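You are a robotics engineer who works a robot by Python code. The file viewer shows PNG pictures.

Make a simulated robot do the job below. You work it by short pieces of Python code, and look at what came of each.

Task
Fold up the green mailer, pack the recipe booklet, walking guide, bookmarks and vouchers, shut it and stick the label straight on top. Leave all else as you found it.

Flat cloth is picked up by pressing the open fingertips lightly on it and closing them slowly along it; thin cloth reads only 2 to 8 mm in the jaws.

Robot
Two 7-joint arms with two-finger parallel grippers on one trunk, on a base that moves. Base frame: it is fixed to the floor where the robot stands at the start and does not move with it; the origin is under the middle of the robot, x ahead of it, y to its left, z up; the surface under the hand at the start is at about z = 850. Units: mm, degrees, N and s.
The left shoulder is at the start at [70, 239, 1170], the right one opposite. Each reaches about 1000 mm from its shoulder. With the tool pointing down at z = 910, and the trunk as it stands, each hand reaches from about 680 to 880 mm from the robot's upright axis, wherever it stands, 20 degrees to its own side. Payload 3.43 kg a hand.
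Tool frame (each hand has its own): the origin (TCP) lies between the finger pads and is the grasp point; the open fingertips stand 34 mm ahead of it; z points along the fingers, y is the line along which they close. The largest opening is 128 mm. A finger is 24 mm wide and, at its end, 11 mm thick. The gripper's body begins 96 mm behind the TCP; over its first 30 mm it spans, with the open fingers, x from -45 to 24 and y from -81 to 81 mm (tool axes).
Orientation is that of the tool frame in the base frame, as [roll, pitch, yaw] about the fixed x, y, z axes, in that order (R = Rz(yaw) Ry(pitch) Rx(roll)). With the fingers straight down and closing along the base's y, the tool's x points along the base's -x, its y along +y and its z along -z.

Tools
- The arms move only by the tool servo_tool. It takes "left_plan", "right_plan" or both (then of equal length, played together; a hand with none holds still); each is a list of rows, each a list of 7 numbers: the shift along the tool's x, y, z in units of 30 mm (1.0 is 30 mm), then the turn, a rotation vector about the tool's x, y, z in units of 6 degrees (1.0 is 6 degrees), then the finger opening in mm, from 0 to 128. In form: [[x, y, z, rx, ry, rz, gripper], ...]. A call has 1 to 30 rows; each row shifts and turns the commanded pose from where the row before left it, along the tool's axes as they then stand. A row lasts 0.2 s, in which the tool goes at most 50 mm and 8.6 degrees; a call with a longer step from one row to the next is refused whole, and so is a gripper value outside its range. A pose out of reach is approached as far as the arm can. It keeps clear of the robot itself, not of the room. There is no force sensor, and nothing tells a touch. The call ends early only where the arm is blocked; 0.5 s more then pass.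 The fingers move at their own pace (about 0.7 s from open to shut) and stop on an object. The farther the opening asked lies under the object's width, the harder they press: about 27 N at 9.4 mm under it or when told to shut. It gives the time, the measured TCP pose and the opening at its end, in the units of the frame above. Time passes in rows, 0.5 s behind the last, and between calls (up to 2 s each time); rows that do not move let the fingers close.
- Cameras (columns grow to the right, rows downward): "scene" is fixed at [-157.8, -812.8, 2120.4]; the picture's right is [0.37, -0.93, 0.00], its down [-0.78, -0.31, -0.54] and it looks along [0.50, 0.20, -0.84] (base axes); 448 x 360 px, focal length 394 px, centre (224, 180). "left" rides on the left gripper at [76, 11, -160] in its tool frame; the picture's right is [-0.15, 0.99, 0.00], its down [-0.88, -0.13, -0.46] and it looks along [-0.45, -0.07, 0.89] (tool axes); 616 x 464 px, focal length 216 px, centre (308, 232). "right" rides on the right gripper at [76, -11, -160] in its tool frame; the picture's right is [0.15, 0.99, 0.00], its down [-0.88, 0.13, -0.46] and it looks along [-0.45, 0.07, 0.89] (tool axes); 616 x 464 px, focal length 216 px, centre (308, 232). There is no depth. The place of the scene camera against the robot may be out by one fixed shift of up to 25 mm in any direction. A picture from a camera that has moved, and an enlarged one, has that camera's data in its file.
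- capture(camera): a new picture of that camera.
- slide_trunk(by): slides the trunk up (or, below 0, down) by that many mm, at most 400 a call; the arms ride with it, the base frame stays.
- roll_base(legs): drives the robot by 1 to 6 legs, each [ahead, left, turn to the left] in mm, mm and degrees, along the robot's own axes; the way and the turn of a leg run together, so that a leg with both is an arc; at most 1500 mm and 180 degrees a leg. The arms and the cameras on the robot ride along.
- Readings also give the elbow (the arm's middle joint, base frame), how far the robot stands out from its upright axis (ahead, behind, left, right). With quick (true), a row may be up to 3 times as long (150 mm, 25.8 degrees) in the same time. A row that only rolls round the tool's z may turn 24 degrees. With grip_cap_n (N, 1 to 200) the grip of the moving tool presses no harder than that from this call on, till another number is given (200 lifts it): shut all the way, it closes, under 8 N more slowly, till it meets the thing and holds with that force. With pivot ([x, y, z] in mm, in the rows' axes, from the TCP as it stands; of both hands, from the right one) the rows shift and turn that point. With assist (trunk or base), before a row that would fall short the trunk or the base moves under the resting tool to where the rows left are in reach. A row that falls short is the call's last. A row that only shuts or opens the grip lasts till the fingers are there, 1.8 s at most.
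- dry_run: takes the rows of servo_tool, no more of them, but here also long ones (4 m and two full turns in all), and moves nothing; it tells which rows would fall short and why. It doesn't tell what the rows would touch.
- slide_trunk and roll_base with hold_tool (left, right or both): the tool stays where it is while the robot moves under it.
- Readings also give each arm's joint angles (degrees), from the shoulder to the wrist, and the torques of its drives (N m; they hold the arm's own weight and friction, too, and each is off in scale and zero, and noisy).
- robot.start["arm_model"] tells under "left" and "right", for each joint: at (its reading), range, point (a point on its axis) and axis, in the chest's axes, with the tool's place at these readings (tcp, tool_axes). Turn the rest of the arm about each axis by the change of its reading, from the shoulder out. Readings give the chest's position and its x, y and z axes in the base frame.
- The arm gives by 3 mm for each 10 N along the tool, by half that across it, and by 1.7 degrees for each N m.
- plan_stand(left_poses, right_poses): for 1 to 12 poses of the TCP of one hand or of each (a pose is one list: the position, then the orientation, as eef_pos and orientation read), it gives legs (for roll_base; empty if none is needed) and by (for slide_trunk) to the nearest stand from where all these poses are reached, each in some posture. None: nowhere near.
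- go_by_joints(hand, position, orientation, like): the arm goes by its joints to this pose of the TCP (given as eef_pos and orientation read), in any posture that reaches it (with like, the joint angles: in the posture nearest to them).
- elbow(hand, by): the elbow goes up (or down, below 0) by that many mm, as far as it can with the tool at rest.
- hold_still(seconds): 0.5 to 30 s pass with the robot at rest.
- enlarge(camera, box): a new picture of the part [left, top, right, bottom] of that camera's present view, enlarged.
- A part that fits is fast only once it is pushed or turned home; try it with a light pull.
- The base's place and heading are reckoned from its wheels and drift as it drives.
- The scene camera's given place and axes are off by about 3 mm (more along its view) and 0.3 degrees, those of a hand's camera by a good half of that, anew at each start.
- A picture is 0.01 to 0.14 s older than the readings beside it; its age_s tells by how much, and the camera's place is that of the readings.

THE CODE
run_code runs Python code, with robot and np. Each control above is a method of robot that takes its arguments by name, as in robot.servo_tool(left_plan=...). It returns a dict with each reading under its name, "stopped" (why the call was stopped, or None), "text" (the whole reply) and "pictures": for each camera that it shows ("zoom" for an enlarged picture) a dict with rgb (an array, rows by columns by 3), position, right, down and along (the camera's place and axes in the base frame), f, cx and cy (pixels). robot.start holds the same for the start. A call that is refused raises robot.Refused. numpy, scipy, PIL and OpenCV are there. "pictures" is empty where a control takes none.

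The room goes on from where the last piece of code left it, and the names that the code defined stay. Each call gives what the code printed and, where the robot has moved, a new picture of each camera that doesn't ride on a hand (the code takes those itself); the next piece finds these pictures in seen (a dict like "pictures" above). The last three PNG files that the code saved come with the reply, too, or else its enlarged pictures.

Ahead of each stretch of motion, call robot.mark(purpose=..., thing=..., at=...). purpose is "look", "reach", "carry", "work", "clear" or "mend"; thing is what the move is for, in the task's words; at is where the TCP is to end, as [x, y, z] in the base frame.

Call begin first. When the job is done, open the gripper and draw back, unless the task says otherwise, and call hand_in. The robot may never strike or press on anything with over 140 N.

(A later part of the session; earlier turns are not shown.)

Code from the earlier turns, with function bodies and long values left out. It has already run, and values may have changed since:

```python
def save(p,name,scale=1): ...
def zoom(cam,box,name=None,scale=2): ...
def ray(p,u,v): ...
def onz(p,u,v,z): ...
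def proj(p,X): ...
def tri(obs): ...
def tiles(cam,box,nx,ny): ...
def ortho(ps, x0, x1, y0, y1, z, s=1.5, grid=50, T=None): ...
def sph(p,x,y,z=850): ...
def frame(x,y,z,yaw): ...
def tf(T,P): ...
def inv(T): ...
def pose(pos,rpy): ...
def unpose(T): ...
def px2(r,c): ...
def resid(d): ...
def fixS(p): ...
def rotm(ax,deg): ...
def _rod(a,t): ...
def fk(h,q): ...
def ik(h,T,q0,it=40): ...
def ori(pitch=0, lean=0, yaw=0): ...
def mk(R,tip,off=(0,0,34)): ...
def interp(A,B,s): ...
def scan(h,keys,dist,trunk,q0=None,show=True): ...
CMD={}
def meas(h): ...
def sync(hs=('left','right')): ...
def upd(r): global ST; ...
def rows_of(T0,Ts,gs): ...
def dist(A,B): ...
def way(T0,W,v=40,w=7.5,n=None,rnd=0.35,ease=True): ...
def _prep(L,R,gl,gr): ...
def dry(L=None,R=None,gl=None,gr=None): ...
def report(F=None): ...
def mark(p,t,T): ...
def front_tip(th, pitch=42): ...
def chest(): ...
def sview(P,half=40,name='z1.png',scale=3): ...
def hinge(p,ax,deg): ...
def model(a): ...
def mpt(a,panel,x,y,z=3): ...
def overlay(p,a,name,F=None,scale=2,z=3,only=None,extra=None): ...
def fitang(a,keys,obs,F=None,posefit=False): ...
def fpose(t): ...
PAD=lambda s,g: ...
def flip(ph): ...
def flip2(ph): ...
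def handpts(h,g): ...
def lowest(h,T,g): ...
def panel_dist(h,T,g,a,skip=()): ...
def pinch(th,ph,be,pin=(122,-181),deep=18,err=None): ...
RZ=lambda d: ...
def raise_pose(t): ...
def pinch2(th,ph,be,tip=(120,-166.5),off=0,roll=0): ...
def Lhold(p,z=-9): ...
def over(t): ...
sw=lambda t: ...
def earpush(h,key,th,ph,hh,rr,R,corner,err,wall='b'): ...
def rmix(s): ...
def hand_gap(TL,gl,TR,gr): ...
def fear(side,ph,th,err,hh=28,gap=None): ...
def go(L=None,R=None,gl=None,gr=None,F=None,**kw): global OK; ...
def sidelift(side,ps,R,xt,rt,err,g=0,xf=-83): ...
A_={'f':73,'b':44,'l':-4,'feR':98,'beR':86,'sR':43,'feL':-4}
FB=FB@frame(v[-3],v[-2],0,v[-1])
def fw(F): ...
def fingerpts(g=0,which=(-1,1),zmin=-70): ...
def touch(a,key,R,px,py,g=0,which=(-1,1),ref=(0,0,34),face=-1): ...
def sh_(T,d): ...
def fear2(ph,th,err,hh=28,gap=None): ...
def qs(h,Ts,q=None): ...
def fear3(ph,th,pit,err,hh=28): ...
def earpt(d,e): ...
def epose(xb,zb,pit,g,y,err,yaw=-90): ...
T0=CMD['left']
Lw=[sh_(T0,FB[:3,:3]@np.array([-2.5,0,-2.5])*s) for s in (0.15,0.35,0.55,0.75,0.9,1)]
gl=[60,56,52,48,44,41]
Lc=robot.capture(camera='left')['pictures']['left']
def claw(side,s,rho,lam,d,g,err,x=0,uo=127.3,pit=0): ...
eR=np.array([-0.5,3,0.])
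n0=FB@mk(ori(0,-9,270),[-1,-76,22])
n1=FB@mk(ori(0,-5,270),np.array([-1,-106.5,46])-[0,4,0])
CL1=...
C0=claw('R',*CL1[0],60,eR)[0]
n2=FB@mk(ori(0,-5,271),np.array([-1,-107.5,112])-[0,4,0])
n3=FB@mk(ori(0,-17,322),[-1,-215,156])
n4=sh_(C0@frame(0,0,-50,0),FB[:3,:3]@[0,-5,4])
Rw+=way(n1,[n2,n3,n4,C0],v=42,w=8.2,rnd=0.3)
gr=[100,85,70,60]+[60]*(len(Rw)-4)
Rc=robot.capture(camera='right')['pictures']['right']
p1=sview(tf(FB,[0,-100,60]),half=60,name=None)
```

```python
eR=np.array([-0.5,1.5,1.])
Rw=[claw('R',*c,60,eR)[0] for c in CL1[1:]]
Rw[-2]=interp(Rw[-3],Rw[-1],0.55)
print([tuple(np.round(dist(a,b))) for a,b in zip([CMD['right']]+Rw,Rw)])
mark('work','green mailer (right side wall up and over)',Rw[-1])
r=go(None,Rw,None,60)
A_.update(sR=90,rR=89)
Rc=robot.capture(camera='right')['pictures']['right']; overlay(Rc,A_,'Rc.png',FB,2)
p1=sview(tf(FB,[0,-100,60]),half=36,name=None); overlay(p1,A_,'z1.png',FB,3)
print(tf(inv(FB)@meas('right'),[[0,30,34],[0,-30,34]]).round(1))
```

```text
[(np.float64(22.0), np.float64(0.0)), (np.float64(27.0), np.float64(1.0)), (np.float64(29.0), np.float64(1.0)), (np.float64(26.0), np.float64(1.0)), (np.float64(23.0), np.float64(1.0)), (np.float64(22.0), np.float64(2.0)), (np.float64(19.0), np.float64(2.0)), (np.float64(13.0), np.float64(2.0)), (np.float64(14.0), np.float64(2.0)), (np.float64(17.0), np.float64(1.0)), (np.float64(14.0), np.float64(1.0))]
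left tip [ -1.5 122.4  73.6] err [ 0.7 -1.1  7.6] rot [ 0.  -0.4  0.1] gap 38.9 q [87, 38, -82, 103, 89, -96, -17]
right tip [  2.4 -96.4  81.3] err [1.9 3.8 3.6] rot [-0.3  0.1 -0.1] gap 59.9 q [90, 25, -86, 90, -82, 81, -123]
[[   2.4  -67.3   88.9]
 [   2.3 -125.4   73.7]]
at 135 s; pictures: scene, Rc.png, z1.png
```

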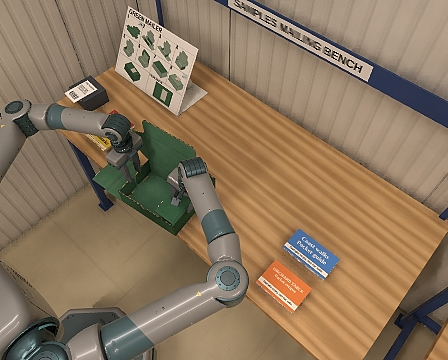

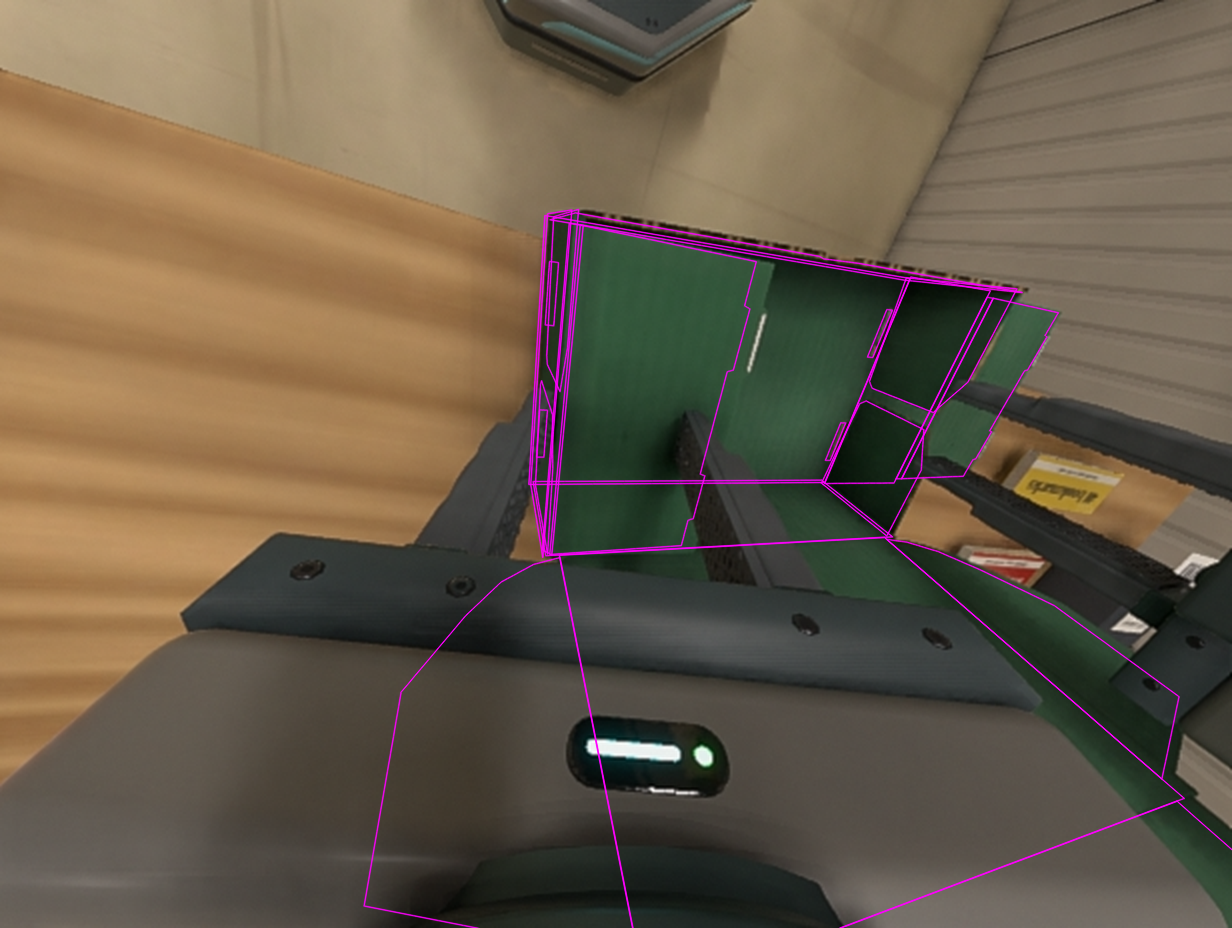

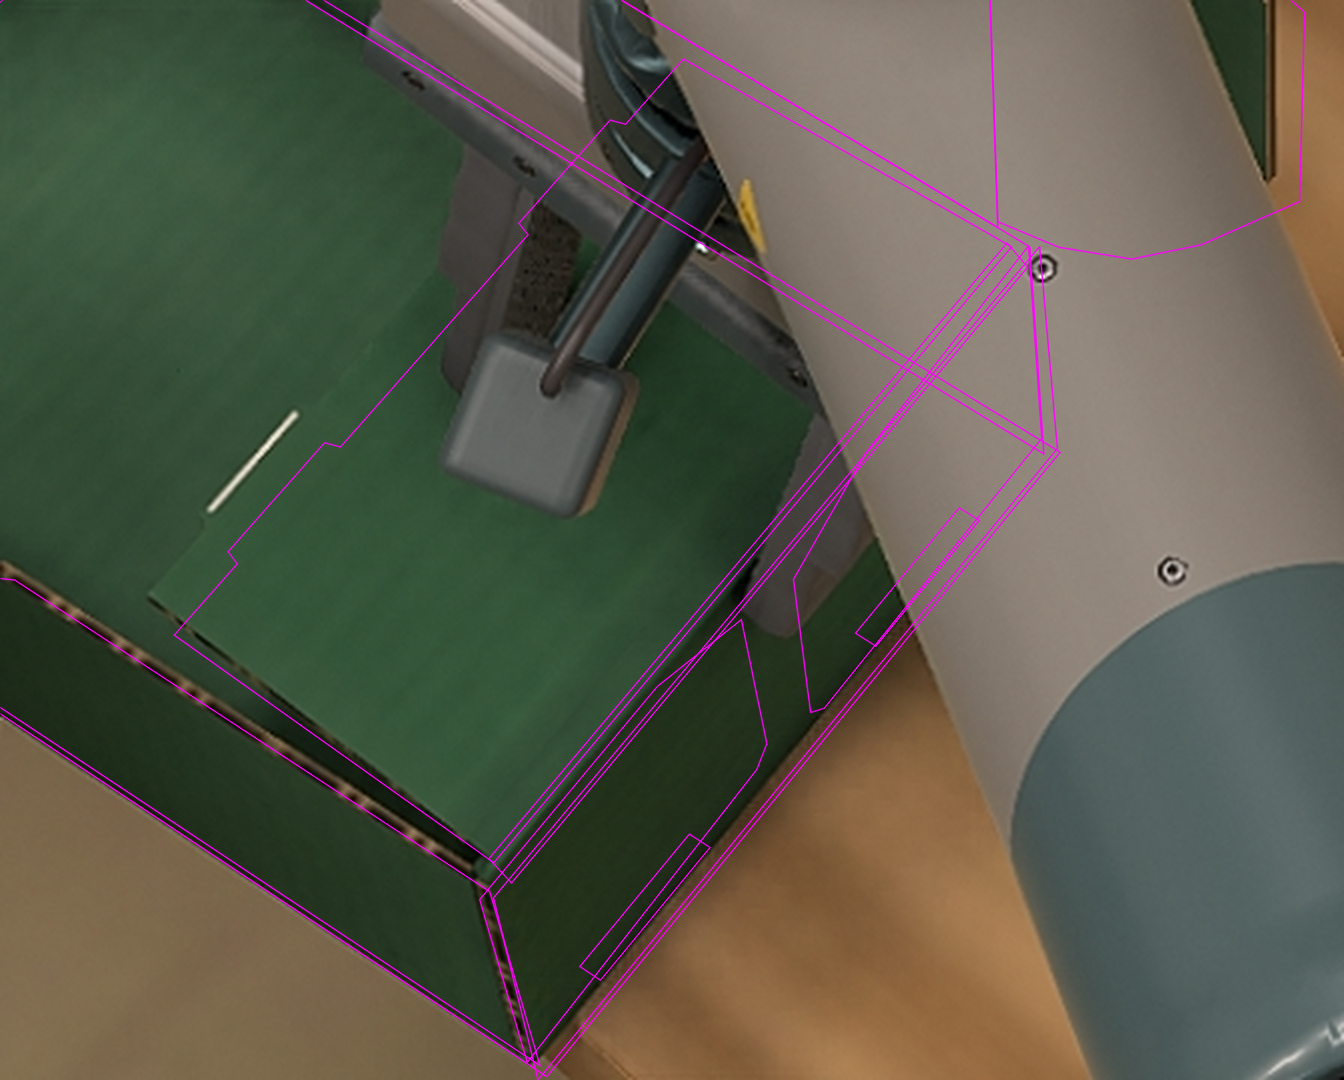

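```python
z1=zoom('right',[230,90,400,290]); overlay(z1,{**A_,'rR':84},'z1.png',FB,2); save(z1,'z2.png',2)
print(z1['rgb'].shape)
```

```text
(464, 616, 3)
at 135 s; pictures: z1.png, z2.png
```

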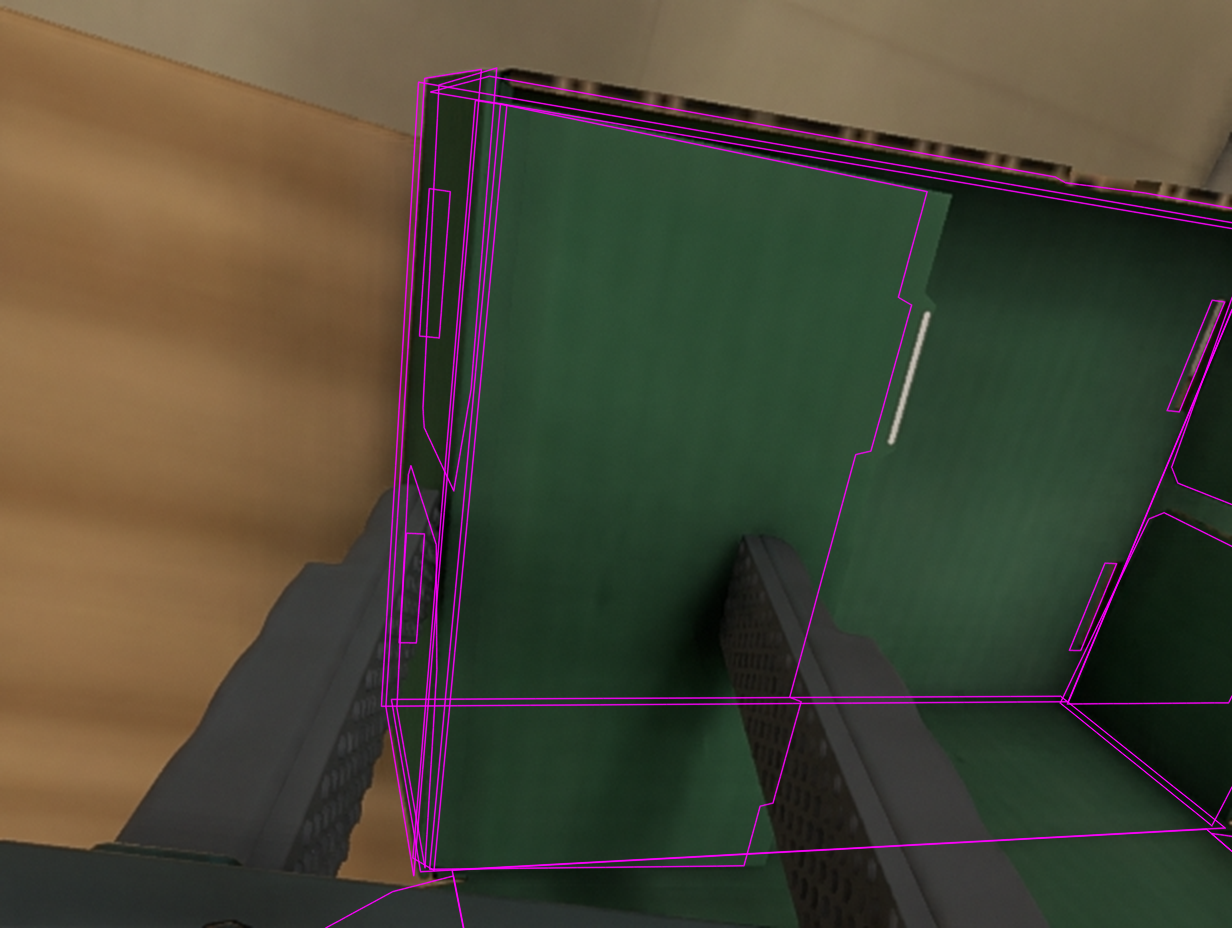

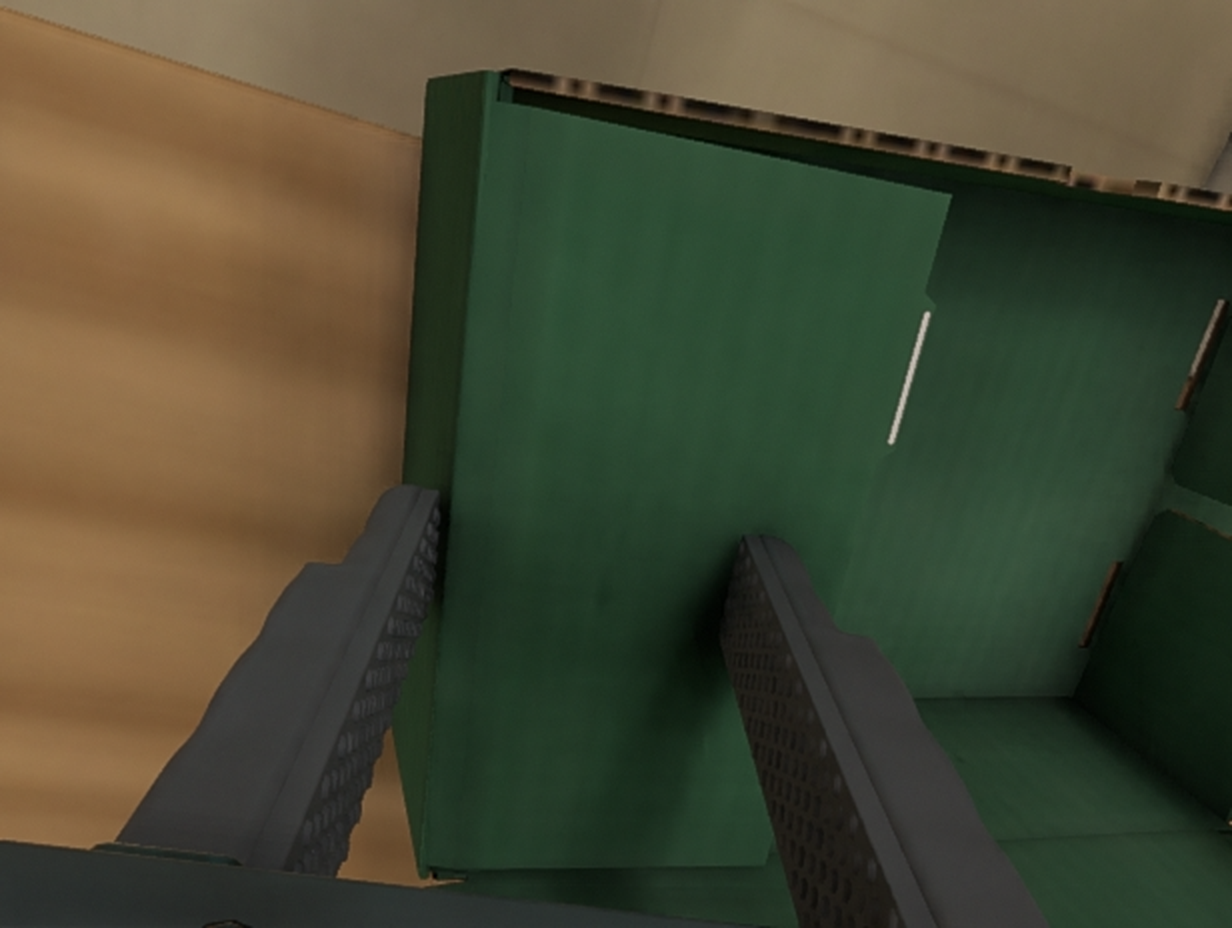

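```python
eR=np.array([1.9,2.0,2.5])
CL2=[(98,13.5,53),(108,11.5,53.5),(118,9.5,54),(128,7.5,55),(137,6,56),(145,4.5,57),(152,3.5,58),(159,2.5,59),(165,1.5,60),(171,1,61),(176,0.5,62),(180,0,63)]
S2=[claw('R',90,rho,lam,d,None,eR) for rho,lam,d in CL2]
for (T,g,c),k in zip(S2,CL2): print(k,round(g,1),tf(inv(FB)@T,[[0,g/2,34],[0,-g/2,34]]).round(1).tolist(),c.round())
```

```text
(98, 13.5, 53) 60.6 [[-1.9, -70.4, 75.4], [-1.9, -129.3, 61.2]] [  12. -264.]
(108, 11.5, 53.5) 59.1 [[-1.9, -71.4, 65.7], [-1.9, -129.3, 53.9]] [  12. -264.]
(118, 9.5, 54) 56.0 [[-1.9, -74.0, 56.3], [-1.9, -129.3, 47.1]] [  12. -264.]
(128, 7.5, 55) 51.8 [[-1.9, -77.9, 47.2], [-1.9, -129.3, 40.4]] [  12. -266.]
(137, 6, 56) 46.9 [[-1.9, -82.7, 39.4], [-1.9, -129.3, 34.5]] [  12. -266.]
(145, 4.5, 57) 41.5 [[-1.9, -87.9, 33.1], [-1.9, -129.3, 29.9]] [  12. -267.]
(152, 3.5, 58) 36.2 [[-1.9, -93.1, 28.1], [-1.9, -129.3, 25.9]] [  12. -268.]
(159, 2.5, 59) 30.3 [[-1.9, -99.1, 23.6], [-1.9, -129.3, 22.3]] [  12. -270.]
(165, 1.5, 60) 24.7 [[-1.9, -104.6, 20.3], [-1.9, -129.3, 19.6]] [  12. -270.]
(171, 1, 61) 18.8 [[-1.9, -110.5, 17.5], [-1.9, -129.3, 17.2]] [  12. -271.]
(176, 0.5, 62) 13.6 [[-1.9, -115.7, 15.5], [-1.9, -129.3, 15.4]] [  12. -273.]
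(180, 0, 63) 9.3 [[-1.9, -120.0, 14.0], [-1.9, -129.3, 14.0]] [  12. -274.]
at 135 s; pictures: none, as the robot has not moved
```

```python
Rw=[s[0] for s in S2[:6]]
gr=[60,60,60,55,49,42]
mark('work','green mailer (roll right inner wall down)',Rw[-1])
r=go(None,Rw,None,gr)
A_.update(sR=90,rR=145)
z1=zoom('right',[230,90,400,290]); overlay(z1,A_,'z1.png',FB,2)
p1=sview(tf(FB,[0,-60,60]),half=45,name='z2.png')
print(tf(inv(FB)@meas('right'),[[0,21,34],[0,-21,34]]).round(1))
```

```text
left tip [ -0.4 123.9  74.2] err [1.9 0.5 8.2] rot [-0.1 -0.4  0.1] gap 38.9 q [87, 38, -82, 103, 89, -96, -17]
right tip [  -2.8 -104.5   34.9] err [-0.9  4.4  3.4] rot [-0.5  0.1  0.2] gap 42.3 q [90, 21, -92, 90, -88, 84, -119]
[[  -2.9  -83.6   36.3]
 [  -2.8 -125.5   33.4]]
at 136 s; pictures: scene, z1.png, z2.png
```

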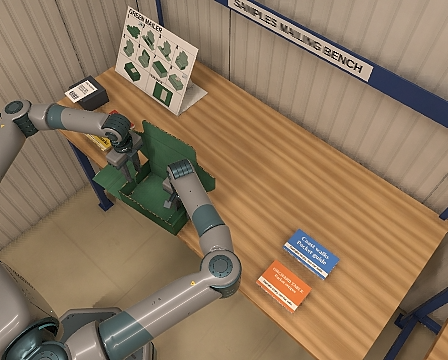

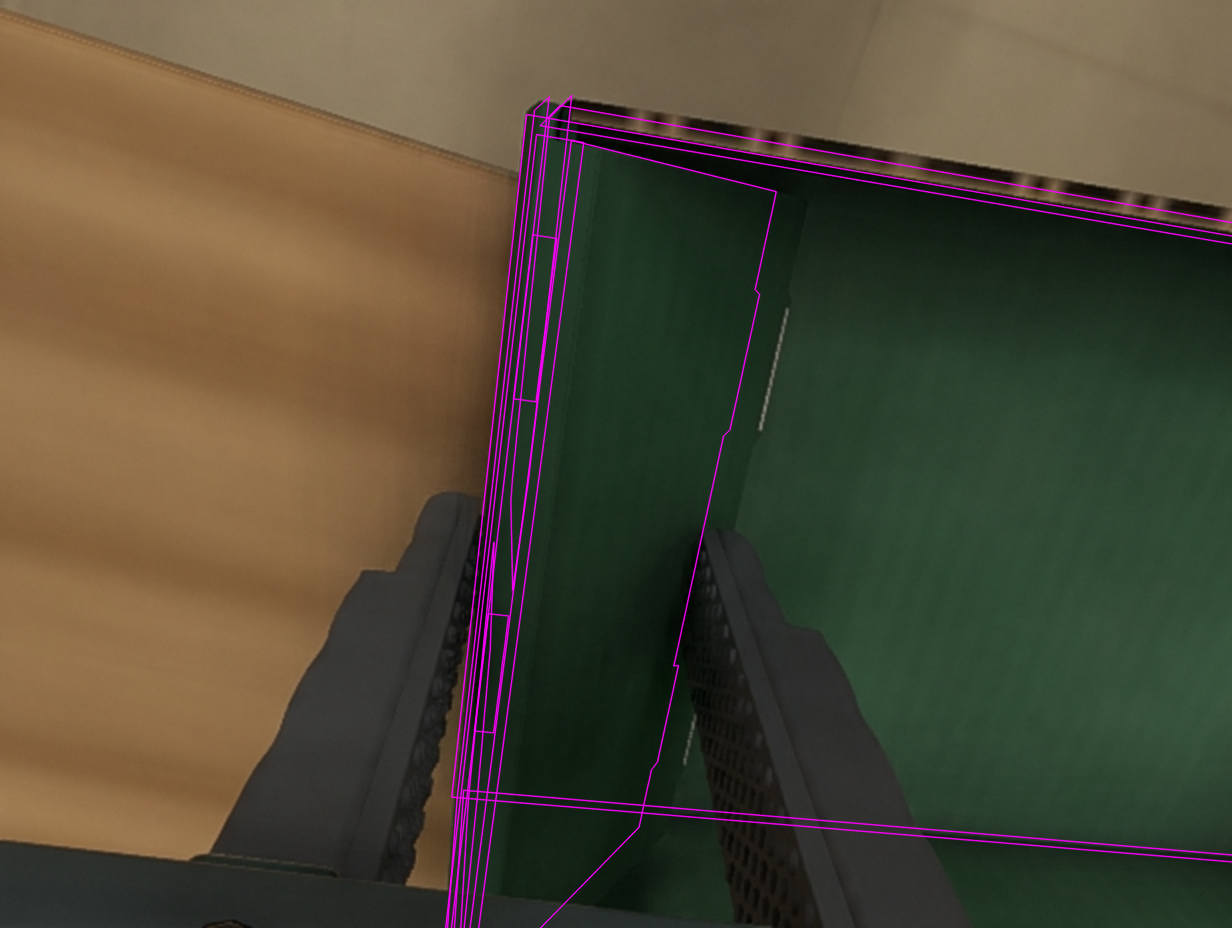

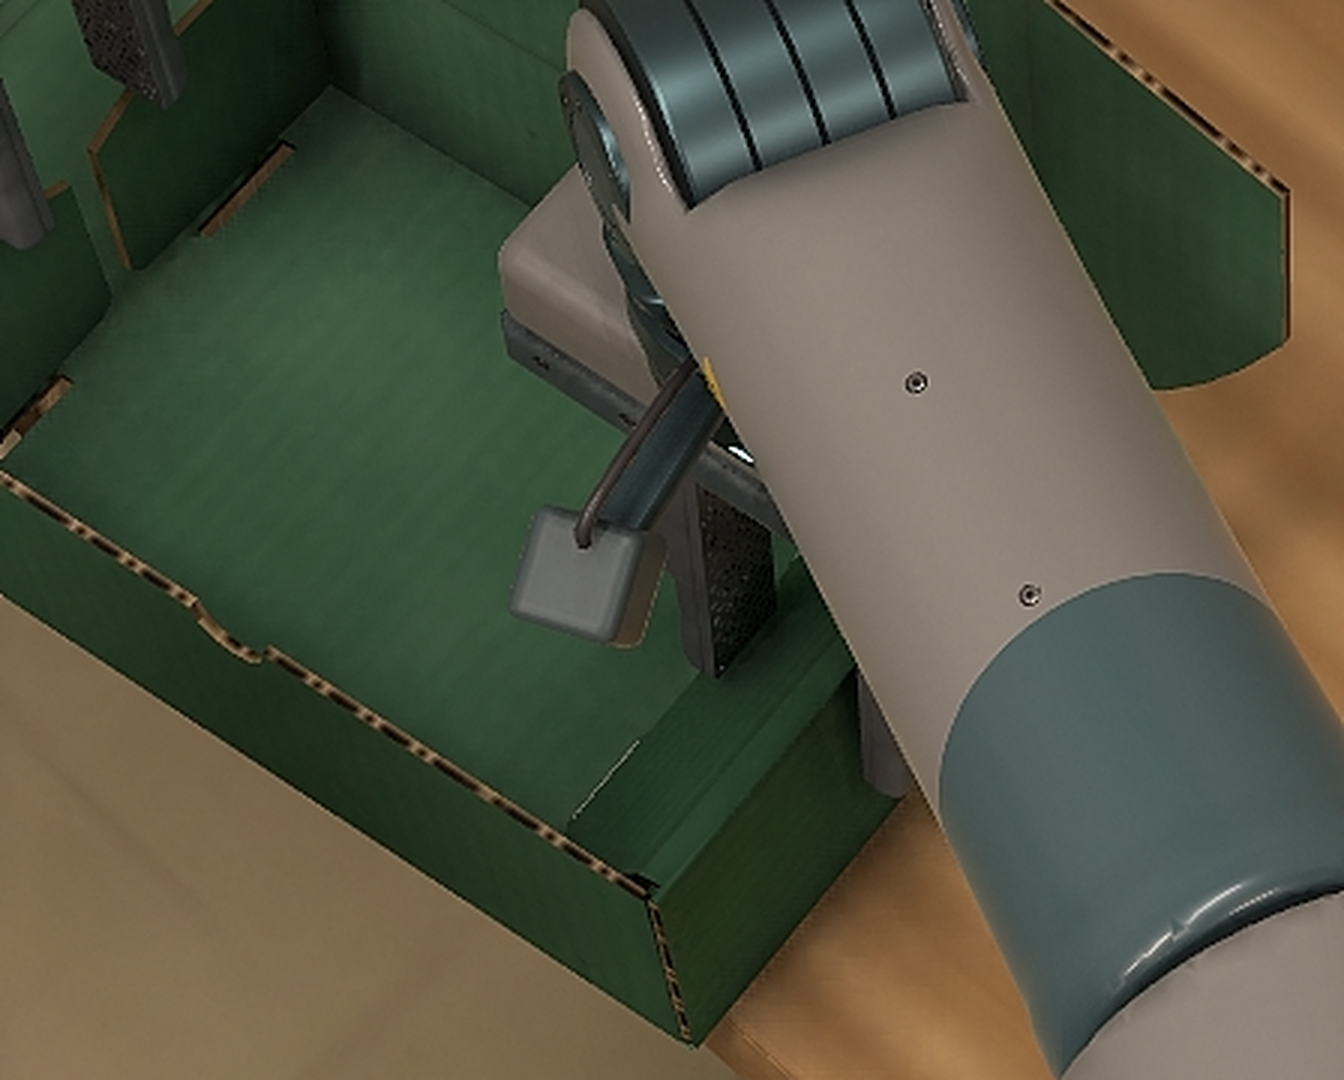

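```python
Rw=[s[0] for s in S2[6:]]
Rw+=[sh_(Rw[-1],[0,0,-2]),sh_(Rw[-1],[0,0,-3])]
gr=[38.8,33,27.5,22,16,11,5,0]
mark('work','green mailer (right inner wall, tabs into slots)',Rw[-1])
r=go(None,Rw,None,gr)
print(r['text'][:600])
A_.update(sR=90,rR=180)
z1=zoom('right',[230,90,400,290],'z1.png')
Lc=zoom('left',[250,200,400,330],'Lc.png')
p1=sview(tf(FB,[0,-100,40]),half=30,name='z2.png')
```

```text
left tip [ -1.2 125.   74.5] err [1.  1.6 8.5] rot [-0.2 -0.5  0.2] gap 39.2 q [87, 38, -82, 103, 89, -96, -17]
right tip [  -2.  -112.7   26.3] err [-0.3 11.  15.3] rot [ 1.5 -0.3  0.3] gap 24.6 q [90, 20, -93, 89, -90, 85, -119]
t: 138.2
left_eef_pos: [462.8, -200.6, 958.7]
left_orientation: [179.5, 0.2, 77.5]
left_finger_gap: 39.2
left_joint angles: [87.1, 37.7, -82.1, 102.8, 88.6, -96.2, -16.9]
left_joint torques: [11.65, -0.17, 4.41, 1.34, 0.64, -0.19, -0.42]
left_elbow: [402.8, 129.0, 1159.2]
right_eef_pos: [409.5, -433.3, 910.5]
right_orientation: [178.5, 0.3, 167.6]
right_finger_gap: 24.6
right_joint angles: [89.7, 20.3, -93.4, 89.2, -89.7, 85.0, -119.3]
right_joint torques: [8.64, 3.84, -5.47, -1.75, -2.66, 2.2, -0.18]
right_elbow: [157.8, -667.3, 1170.3]
right joints allow a turn about the tool's z of: [290.0,
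at 138 s; pictures: scene, z1.png, Lc.png, z2.png
```

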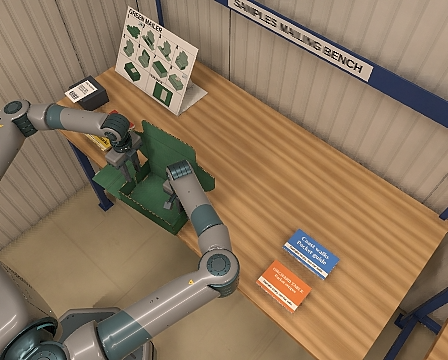

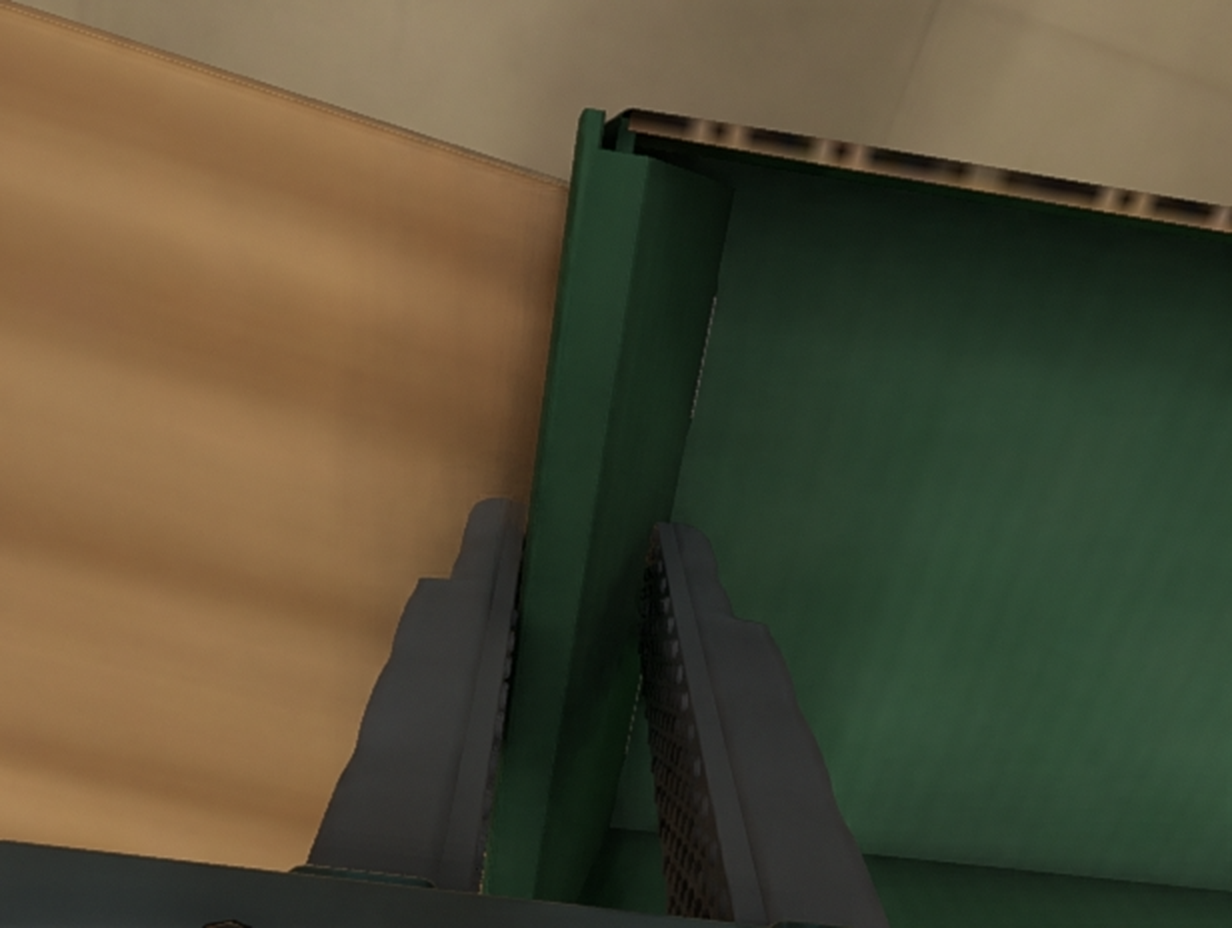

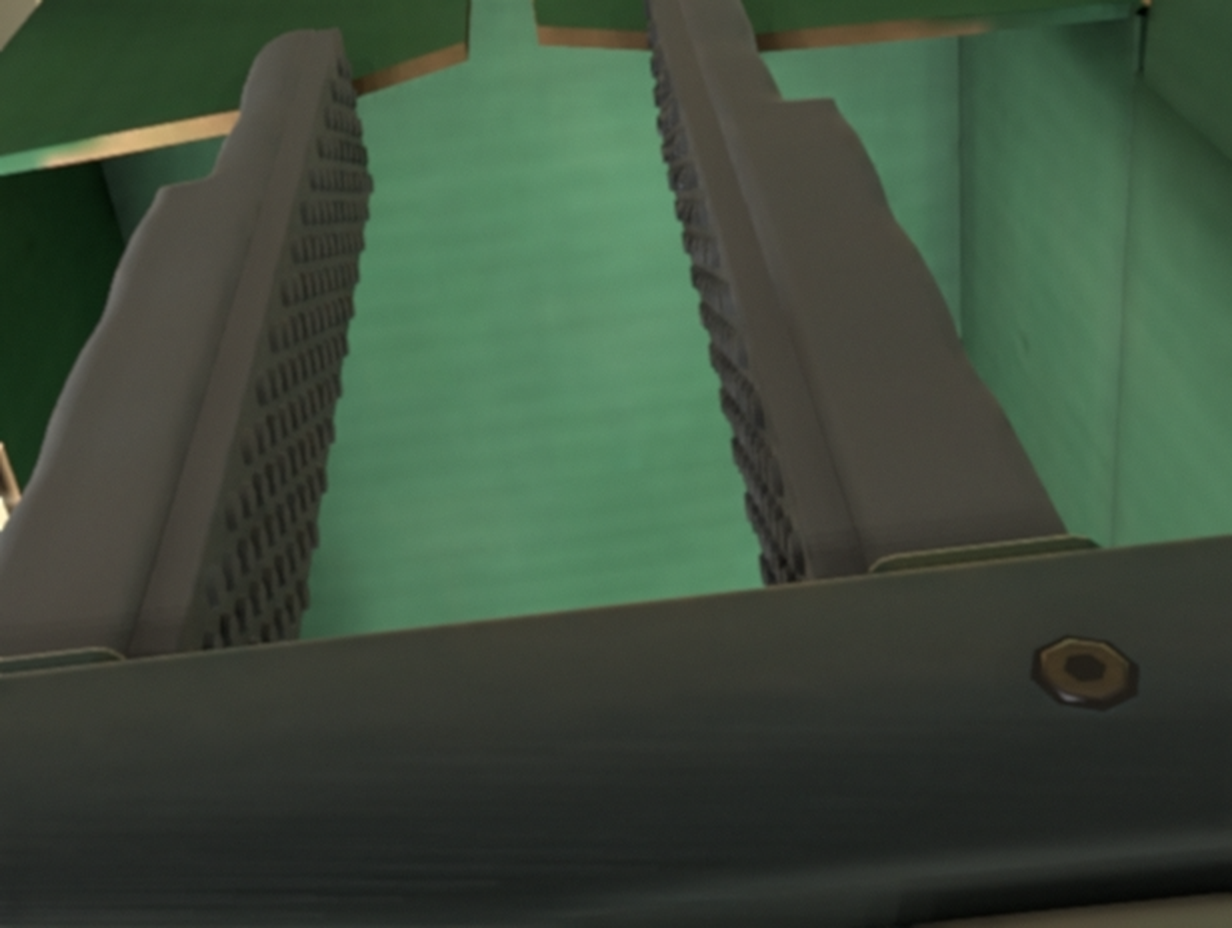

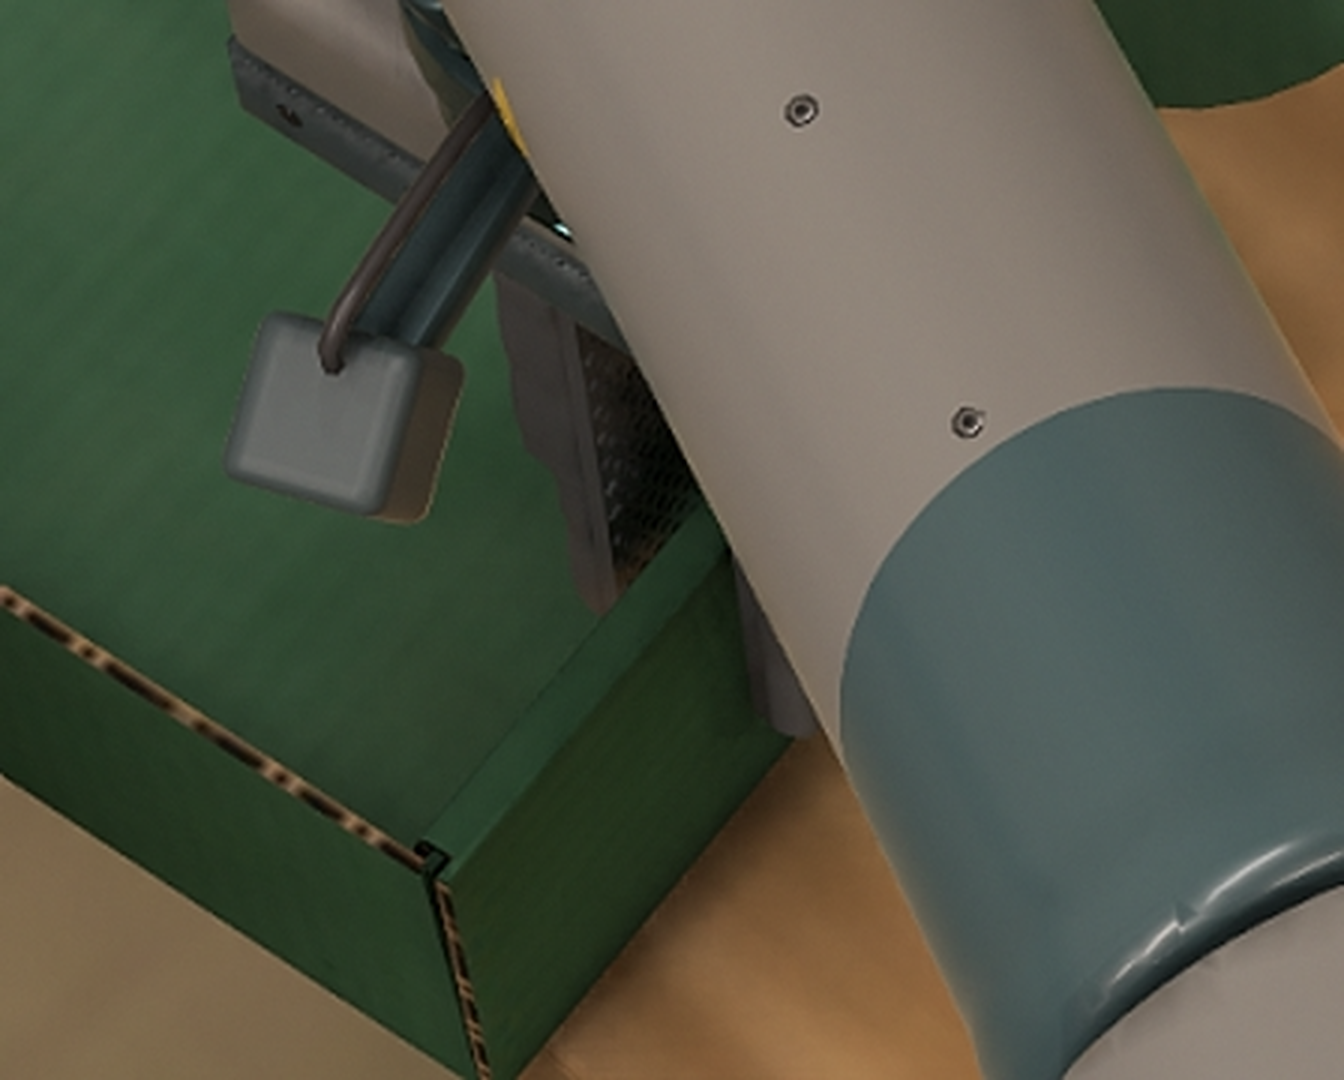

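```python
T0=CMD['right']; tip0=tf(inv(FB)@T0,[0,0,34]); print(tip0)
Rw=[FB@mk(ori(0,-l,0),tip0+[0,dy,dz]) for l,dy,dz in [(0,1,5),(0.5,2,10),(2,2.5,13),(4,2.5,14),(6,2.5,14)]]
mark('work','green mailer (right inner wall, tabs into slots)',Rw[-1])
r=go(None,Rw,None,0)
z1=zoom('right',[230,90,400,290],'z1.png')
p1=sview(tf(FB,[0,-100,40]),half=30,name='z2.png')
```

```text
[  -1.9  -124.65   11.  ]
left tip [ -0.9 123.4  74.3] err [ 1.3 -0.2  8.3] rot [ 0.1 -0.4  0. ] gap 38.7 q [87, 38, -82, 103, 89, -96, -17]
right tip [  -1.7 -118.1   26.1] err [0.3 4.1 1.1] rot [-0.2  0.1  0.2] gap 14.5 q [89, 23, -92, 90, -88, 83, -121]
at 140 s; pictures: scene, z1.png, z2.png
```

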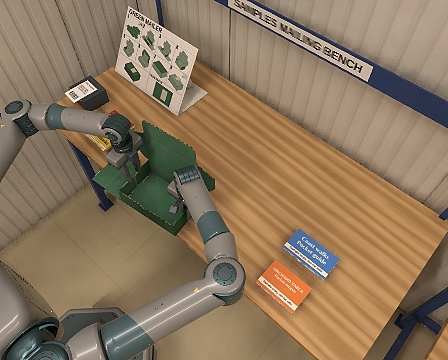

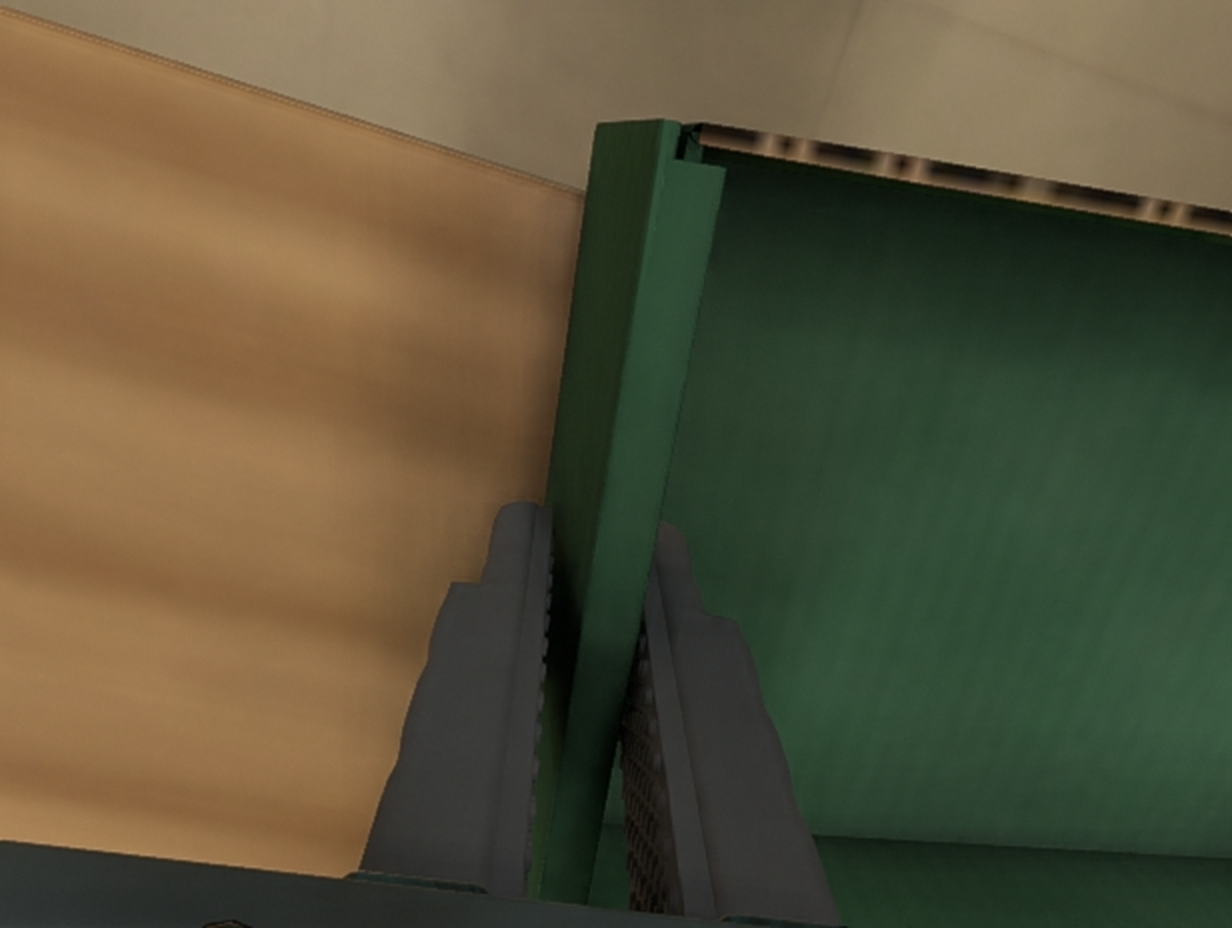

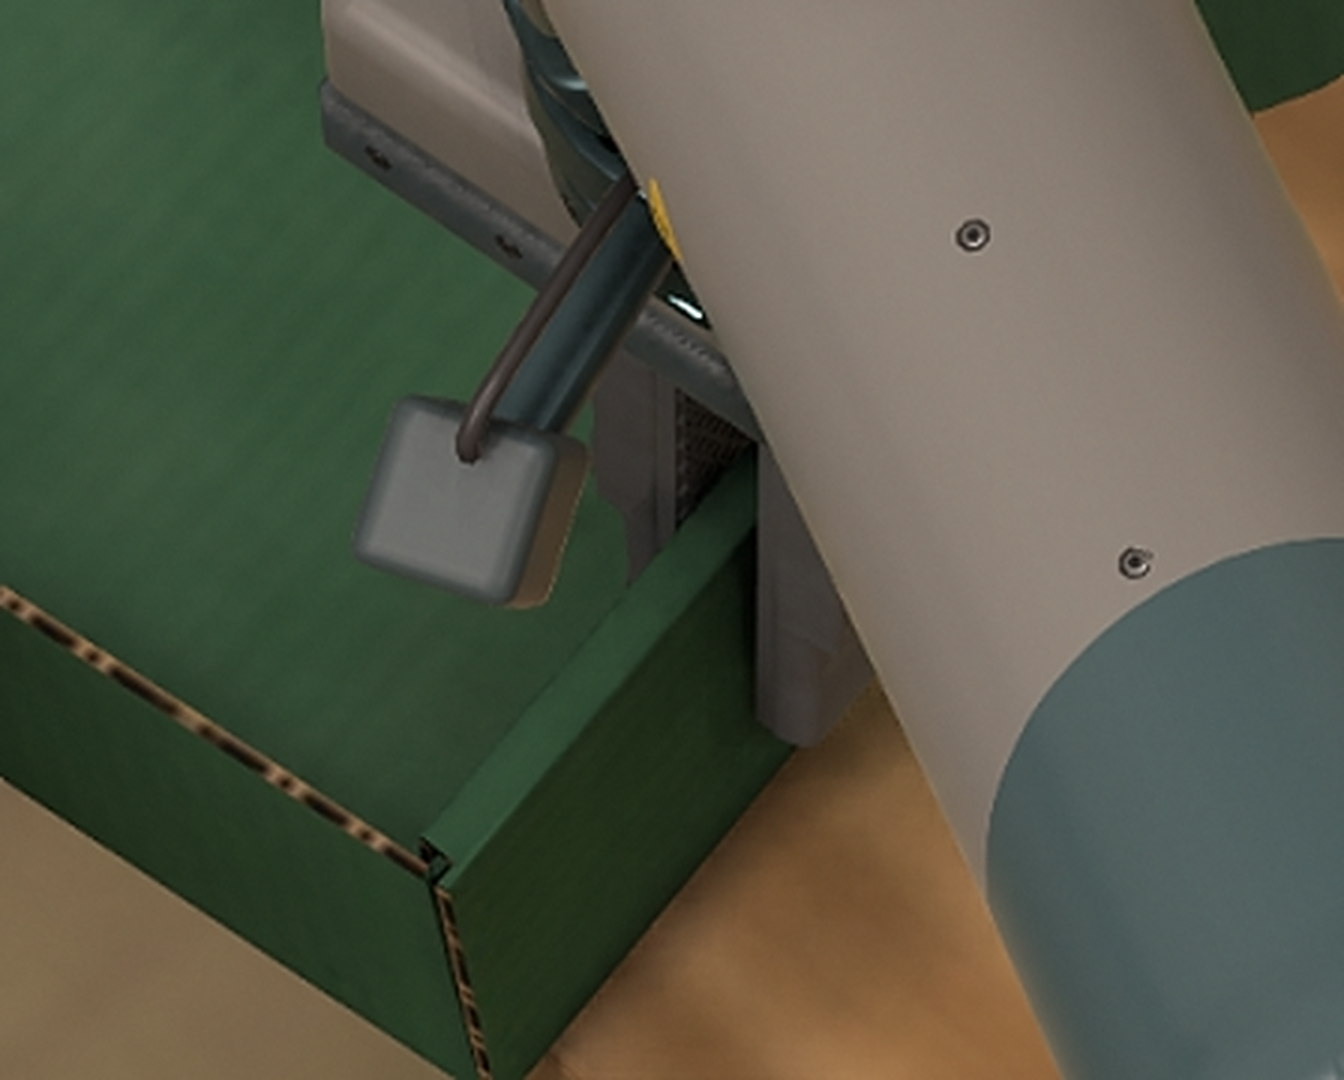

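```python
Rw=[FB@mk(ori(0,-l,0),[-1.9,y,z]) for l,y,z in [(4.5,-123,25),(3,-123.8,25),(1.5,-124.5,25),(0,-125,24.5),(0,-125,24)]]
mark('work','green mailer (right inner wall, tabs into slots)',Rw[-1])
r=go(None,Rw,None,0)
print([l for l in r['text'].split('\n') if l.split(':')[0] not in robot.start])
z1=zoom('right',[230,90,400,290],'z1.png')
p1=sview(tf(FB,[0,-100,40]),half=30,name='z2.png')
```

```text
left tip [ -1.  123.4  74.3] err [ 1.3 -0.1  8.3] rot [ 0.  -0.4  0. ] gap 38.7 q [87, 38, -82, 103, 89, -96, -17]
right tip [  -2.7 -120.4   27. ] err [-0.6  4.9  3. ] rot [-0.4  0.2  0.2] gap 8.6 q [91, 20, -95, 89, -89, 86, -119]
["right joints allow a turn about the tool's z of: [290.0, -50.0]"]
at 142 s; pictures: scene, z1.png, z2.png
```

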